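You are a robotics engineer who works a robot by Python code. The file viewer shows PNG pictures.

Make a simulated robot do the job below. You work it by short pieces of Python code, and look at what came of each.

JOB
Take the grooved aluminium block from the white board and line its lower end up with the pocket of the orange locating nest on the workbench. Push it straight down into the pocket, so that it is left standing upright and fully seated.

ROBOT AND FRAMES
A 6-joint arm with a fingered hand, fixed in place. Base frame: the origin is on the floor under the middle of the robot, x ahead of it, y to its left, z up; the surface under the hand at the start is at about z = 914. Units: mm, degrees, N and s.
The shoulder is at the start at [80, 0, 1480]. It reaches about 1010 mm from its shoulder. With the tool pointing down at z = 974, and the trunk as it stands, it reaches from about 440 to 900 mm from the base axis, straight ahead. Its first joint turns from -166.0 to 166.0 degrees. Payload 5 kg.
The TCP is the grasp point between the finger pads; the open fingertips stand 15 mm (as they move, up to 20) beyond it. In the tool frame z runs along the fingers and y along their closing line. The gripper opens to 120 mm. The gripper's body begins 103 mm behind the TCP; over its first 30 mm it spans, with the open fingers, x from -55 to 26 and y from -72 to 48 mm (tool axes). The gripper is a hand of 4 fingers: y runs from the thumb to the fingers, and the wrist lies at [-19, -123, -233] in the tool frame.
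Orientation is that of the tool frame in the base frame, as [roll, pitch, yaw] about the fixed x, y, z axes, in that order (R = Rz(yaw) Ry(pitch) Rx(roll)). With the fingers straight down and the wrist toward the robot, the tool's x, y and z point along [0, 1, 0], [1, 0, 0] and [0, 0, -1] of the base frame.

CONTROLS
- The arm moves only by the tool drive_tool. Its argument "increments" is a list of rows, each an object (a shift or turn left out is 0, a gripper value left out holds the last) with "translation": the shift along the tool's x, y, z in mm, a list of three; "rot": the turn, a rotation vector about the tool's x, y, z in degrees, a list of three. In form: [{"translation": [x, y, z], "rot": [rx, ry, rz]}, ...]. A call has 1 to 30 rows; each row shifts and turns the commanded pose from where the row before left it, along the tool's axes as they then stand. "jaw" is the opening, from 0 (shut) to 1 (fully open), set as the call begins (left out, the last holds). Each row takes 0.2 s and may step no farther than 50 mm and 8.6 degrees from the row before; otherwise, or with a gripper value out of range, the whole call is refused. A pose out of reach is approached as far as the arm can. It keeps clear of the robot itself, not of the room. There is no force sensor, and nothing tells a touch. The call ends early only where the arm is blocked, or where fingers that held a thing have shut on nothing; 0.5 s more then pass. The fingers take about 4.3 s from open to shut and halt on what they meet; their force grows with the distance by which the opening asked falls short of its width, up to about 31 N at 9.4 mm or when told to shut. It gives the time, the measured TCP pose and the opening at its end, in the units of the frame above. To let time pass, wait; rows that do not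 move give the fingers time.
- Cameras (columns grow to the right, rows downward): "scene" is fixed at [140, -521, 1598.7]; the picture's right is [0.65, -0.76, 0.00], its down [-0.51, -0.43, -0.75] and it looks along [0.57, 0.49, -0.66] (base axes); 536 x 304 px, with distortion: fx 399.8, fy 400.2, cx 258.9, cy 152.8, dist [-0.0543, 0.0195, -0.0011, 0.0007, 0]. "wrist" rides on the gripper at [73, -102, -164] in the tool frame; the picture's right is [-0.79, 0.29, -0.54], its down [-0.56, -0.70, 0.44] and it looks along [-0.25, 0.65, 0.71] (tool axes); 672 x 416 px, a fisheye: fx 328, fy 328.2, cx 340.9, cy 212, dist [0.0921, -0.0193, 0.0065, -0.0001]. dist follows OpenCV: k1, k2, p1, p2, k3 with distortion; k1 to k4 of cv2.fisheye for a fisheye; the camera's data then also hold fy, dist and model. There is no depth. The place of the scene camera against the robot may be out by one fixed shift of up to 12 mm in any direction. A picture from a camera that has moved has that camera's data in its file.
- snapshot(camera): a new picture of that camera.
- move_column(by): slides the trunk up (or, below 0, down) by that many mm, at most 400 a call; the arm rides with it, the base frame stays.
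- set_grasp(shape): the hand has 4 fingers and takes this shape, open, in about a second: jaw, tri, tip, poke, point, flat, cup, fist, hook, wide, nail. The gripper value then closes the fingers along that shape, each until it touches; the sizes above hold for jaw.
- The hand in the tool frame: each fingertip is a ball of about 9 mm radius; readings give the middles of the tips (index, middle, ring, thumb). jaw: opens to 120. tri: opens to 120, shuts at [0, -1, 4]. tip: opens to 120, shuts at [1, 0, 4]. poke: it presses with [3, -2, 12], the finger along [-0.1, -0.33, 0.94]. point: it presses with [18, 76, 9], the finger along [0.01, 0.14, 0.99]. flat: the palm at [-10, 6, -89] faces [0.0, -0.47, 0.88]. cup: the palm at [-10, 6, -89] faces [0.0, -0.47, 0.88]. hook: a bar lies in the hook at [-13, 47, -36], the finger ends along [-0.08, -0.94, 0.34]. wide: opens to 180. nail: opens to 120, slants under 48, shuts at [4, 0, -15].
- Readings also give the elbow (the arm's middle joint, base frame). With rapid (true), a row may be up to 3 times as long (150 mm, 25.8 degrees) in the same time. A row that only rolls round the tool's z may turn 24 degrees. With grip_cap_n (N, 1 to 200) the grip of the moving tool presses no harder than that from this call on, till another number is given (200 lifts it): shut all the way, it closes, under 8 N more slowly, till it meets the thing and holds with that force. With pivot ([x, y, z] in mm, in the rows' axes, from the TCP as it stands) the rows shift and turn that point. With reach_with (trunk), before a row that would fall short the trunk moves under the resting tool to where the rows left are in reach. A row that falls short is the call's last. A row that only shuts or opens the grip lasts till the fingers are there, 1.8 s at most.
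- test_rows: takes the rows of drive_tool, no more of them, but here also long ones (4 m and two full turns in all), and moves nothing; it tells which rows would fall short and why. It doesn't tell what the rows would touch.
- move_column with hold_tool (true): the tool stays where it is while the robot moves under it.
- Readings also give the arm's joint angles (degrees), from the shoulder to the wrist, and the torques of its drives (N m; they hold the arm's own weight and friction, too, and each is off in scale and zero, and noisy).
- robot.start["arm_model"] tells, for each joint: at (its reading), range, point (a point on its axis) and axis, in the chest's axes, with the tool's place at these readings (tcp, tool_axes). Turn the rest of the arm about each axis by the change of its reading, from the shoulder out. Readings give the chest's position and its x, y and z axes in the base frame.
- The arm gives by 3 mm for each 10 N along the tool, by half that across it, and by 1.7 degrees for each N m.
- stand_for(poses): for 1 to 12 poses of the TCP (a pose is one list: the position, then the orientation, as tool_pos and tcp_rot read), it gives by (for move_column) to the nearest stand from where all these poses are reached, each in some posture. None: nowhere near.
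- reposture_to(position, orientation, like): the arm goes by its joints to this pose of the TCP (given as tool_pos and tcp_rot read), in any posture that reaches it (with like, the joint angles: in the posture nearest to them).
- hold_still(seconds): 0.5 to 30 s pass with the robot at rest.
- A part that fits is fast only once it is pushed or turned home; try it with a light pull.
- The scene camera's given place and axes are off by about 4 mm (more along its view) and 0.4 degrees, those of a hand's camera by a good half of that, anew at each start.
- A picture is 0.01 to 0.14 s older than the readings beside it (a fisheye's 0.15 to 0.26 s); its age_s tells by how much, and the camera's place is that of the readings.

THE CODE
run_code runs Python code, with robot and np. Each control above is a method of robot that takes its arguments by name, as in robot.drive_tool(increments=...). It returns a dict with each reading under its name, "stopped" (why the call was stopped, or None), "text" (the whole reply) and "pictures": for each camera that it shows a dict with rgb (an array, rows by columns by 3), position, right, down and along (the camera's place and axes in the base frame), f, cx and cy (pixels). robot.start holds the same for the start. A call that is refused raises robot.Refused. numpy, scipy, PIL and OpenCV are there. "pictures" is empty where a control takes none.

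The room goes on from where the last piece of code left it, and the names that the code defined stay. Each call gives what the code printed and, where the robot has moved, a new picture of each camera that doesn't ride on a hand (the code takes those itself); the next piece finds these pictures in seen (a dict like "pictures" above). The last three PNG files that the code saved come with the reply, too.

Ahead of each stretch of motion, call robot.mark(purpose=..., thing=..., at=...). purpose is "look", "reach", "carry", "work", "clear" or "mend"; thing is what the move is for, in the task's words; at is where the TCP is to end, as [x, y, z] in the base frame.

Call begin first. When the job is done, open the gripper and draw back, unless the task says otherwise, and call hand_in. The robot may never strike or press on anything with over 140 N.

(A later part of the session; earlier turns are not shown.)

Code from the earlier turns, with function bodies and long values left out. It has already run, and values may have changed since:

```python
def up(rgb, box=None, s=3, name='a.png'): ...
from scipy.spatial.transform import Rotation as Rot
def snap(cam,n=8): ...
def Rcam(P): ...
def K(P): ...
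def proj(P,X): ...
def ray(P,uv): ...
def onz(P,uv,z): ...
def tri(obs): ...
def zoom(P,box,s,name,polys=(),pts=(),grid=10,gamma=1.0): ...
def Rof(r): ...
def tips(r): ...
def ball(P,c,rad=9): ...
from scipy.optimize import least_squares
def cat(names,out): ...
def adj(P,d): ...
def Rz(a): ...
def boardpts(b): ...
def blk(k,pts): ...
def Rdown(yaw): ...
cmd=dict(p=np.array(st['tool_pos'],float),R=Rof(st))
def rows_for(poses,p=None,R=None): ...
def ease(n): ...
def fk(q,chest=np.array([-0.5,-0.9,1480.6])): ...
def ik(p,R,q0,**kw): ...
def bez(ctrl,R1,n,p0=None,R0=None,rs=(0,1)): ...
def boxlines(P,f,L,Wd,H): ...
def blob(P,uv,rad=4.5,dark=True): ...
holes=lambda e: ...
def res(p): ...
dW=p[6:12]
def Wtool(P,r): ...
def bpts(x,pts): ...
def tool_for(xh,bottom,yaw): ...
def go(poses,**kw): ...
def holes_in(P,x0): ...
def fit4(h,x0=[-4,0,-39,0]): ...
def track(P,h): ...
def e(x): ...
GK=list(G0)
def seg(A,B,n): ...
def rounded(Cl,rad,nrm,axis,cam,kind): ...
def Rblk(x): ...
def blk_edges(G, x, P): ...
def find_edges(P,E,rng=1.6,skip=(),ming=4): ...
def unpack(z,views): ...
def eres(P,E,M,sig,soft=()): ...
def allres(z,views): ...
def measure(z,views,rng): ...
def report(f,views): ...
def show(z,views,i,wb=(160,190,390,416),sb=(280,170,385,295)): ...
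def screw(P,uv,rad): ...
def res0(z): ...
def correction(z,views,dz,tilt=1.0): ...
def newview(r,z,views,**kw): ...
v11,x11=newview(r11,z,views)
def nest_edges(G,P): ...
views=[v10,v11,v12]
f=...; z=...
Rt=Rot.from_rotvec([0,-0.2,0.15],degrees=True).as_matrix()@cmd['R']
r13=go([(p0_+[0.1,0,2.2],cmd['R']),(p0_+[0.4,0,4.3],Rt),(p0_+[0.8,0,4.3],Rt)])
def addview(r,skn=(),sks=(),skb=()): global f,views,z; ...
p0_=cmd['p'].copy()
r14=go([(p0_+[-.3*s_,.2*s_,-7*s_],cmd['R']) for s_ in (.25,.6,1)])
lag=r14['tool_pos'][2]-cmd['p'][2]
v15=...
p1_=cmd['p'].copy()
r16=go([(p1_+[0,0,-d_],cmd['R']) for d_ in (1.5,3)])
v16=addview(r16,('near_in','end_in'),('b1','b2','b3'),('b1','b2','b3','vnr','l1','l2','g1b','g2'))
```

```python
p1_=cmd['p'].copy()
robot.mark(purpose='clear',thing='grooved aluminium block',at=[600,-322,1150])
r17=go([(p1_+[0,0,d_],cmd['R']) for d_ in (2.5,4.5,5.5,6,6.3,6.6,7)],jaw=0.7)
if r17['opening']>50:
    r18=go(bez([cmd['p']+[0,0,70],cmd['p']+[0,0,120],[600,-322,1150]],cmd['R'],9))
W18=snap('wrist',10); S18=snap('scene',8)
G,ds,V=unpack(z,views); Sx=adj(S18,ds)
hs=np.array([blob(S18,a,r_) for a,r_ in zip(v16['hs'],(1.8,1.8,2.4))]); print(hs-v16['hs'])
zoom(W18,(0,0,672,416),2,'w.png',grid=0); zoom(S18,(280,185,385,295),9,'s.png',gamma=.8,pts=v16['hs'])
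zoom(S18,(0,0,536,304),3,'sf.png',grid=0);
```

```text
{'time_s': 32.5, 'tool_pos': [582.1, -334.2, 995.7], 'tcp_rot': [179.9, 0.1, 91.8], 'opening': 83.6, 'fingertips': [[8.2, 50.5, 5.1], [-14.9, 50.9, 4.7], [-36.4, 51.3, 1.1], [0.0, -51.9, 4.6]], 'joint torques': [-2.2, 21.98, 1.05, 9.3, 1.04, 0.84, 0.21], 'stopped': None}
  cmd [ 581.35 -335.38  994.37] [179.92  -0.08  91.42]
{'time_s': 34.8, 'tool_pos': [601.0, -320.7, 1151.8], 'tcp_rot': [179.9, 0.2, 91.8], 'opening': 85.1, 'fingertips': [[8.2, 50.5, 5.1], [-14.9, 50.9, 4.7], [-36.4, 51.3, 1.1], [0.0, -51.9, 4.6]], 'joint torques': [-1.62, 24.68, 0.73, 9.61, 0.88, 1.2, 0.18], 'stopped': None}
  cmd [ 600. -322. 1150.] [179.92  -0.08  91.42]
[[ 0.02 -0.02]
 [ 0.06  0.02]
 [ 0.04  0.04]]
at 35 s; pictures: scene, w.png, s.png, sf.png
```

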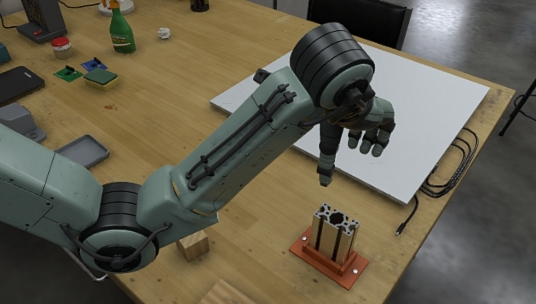

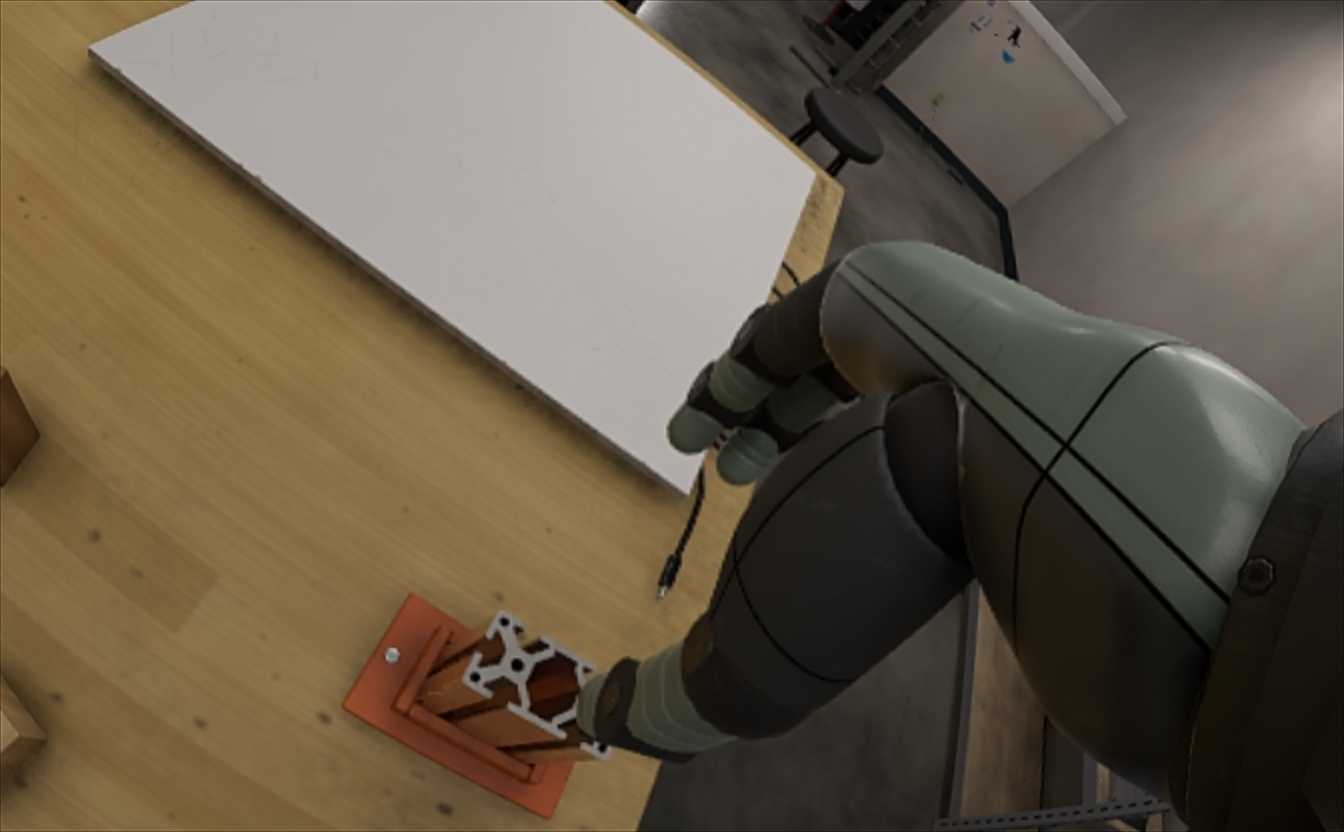

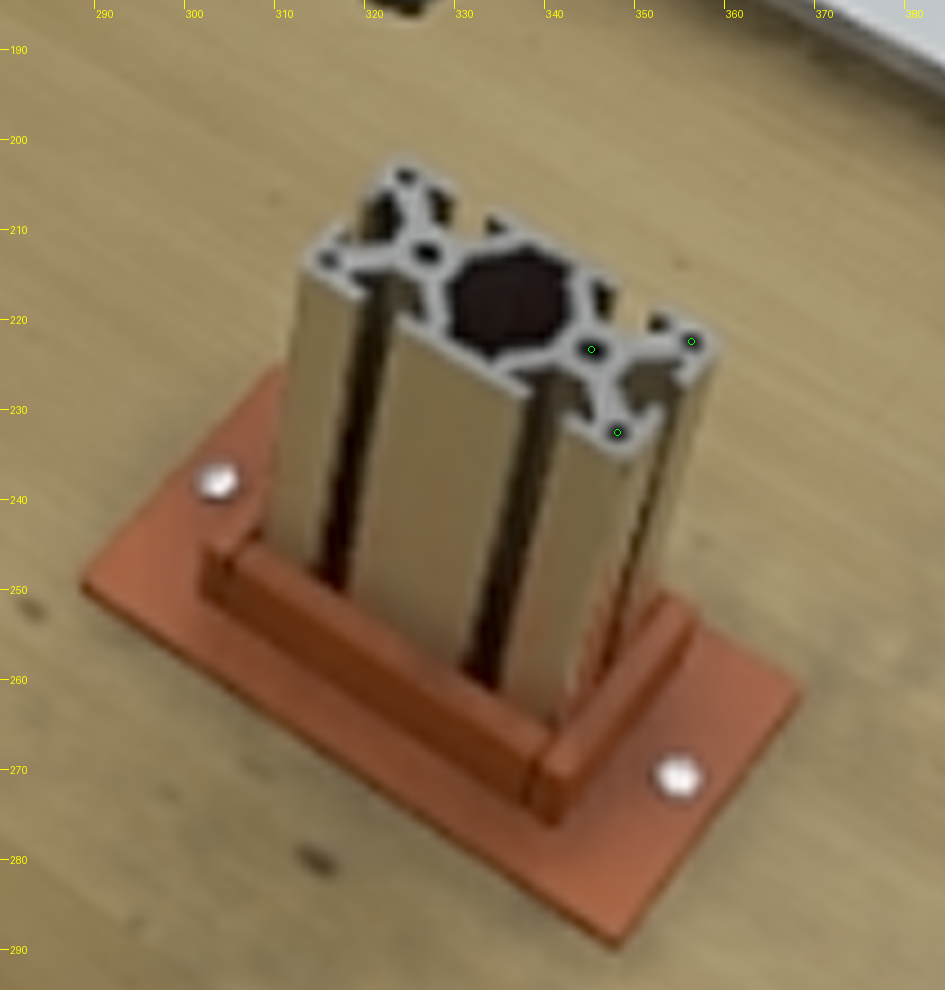

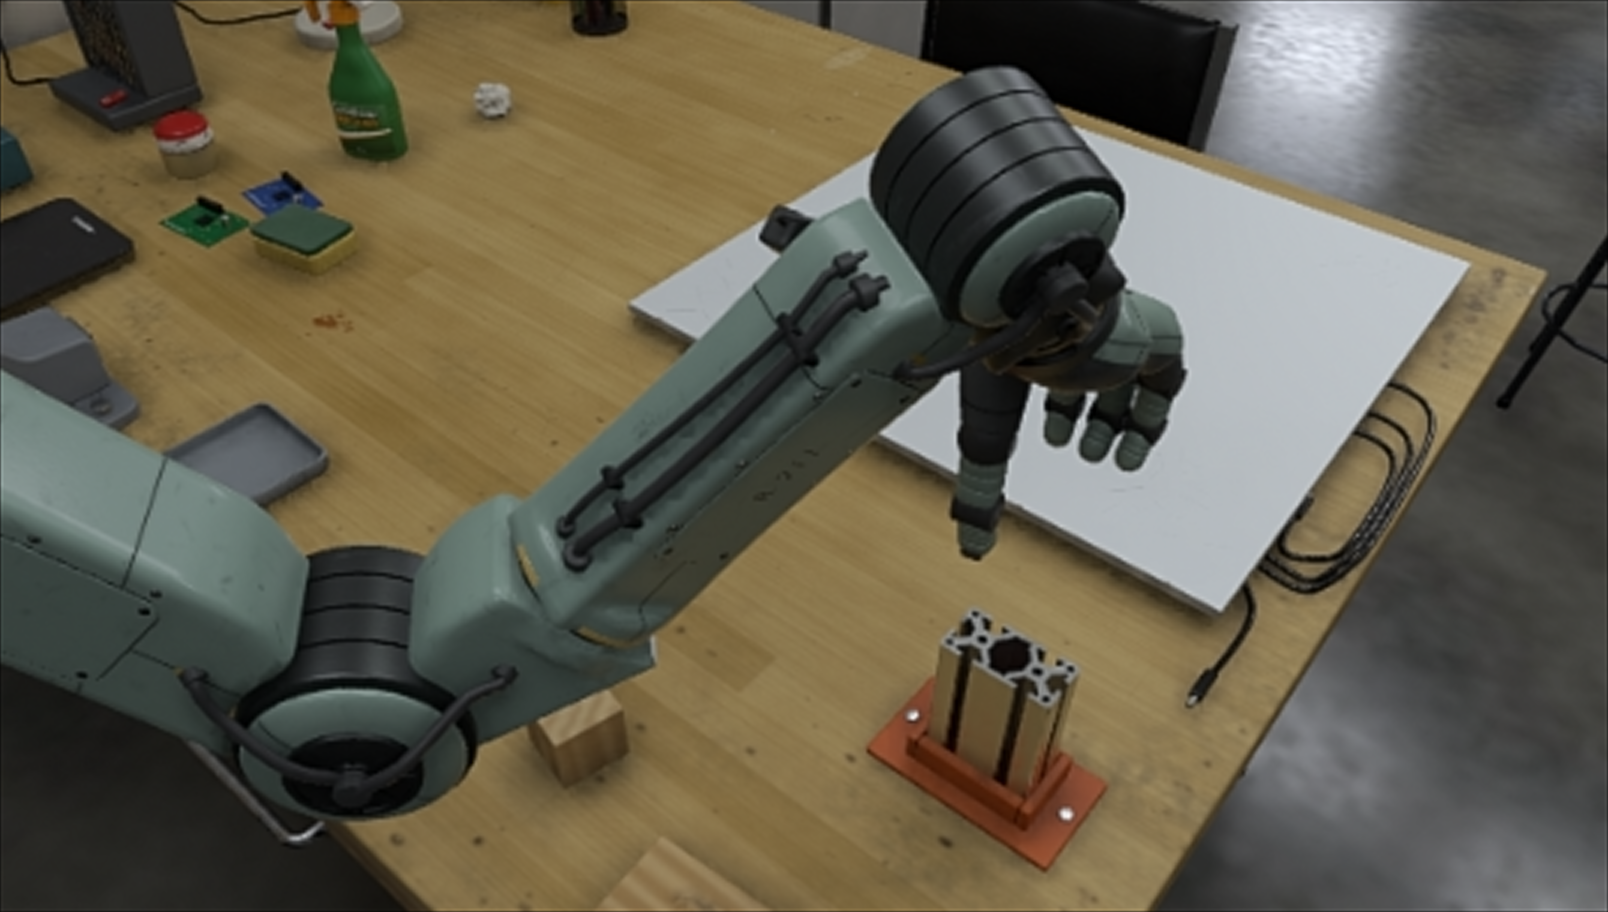

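Request:
hand_in()

```text
Handed in.
```

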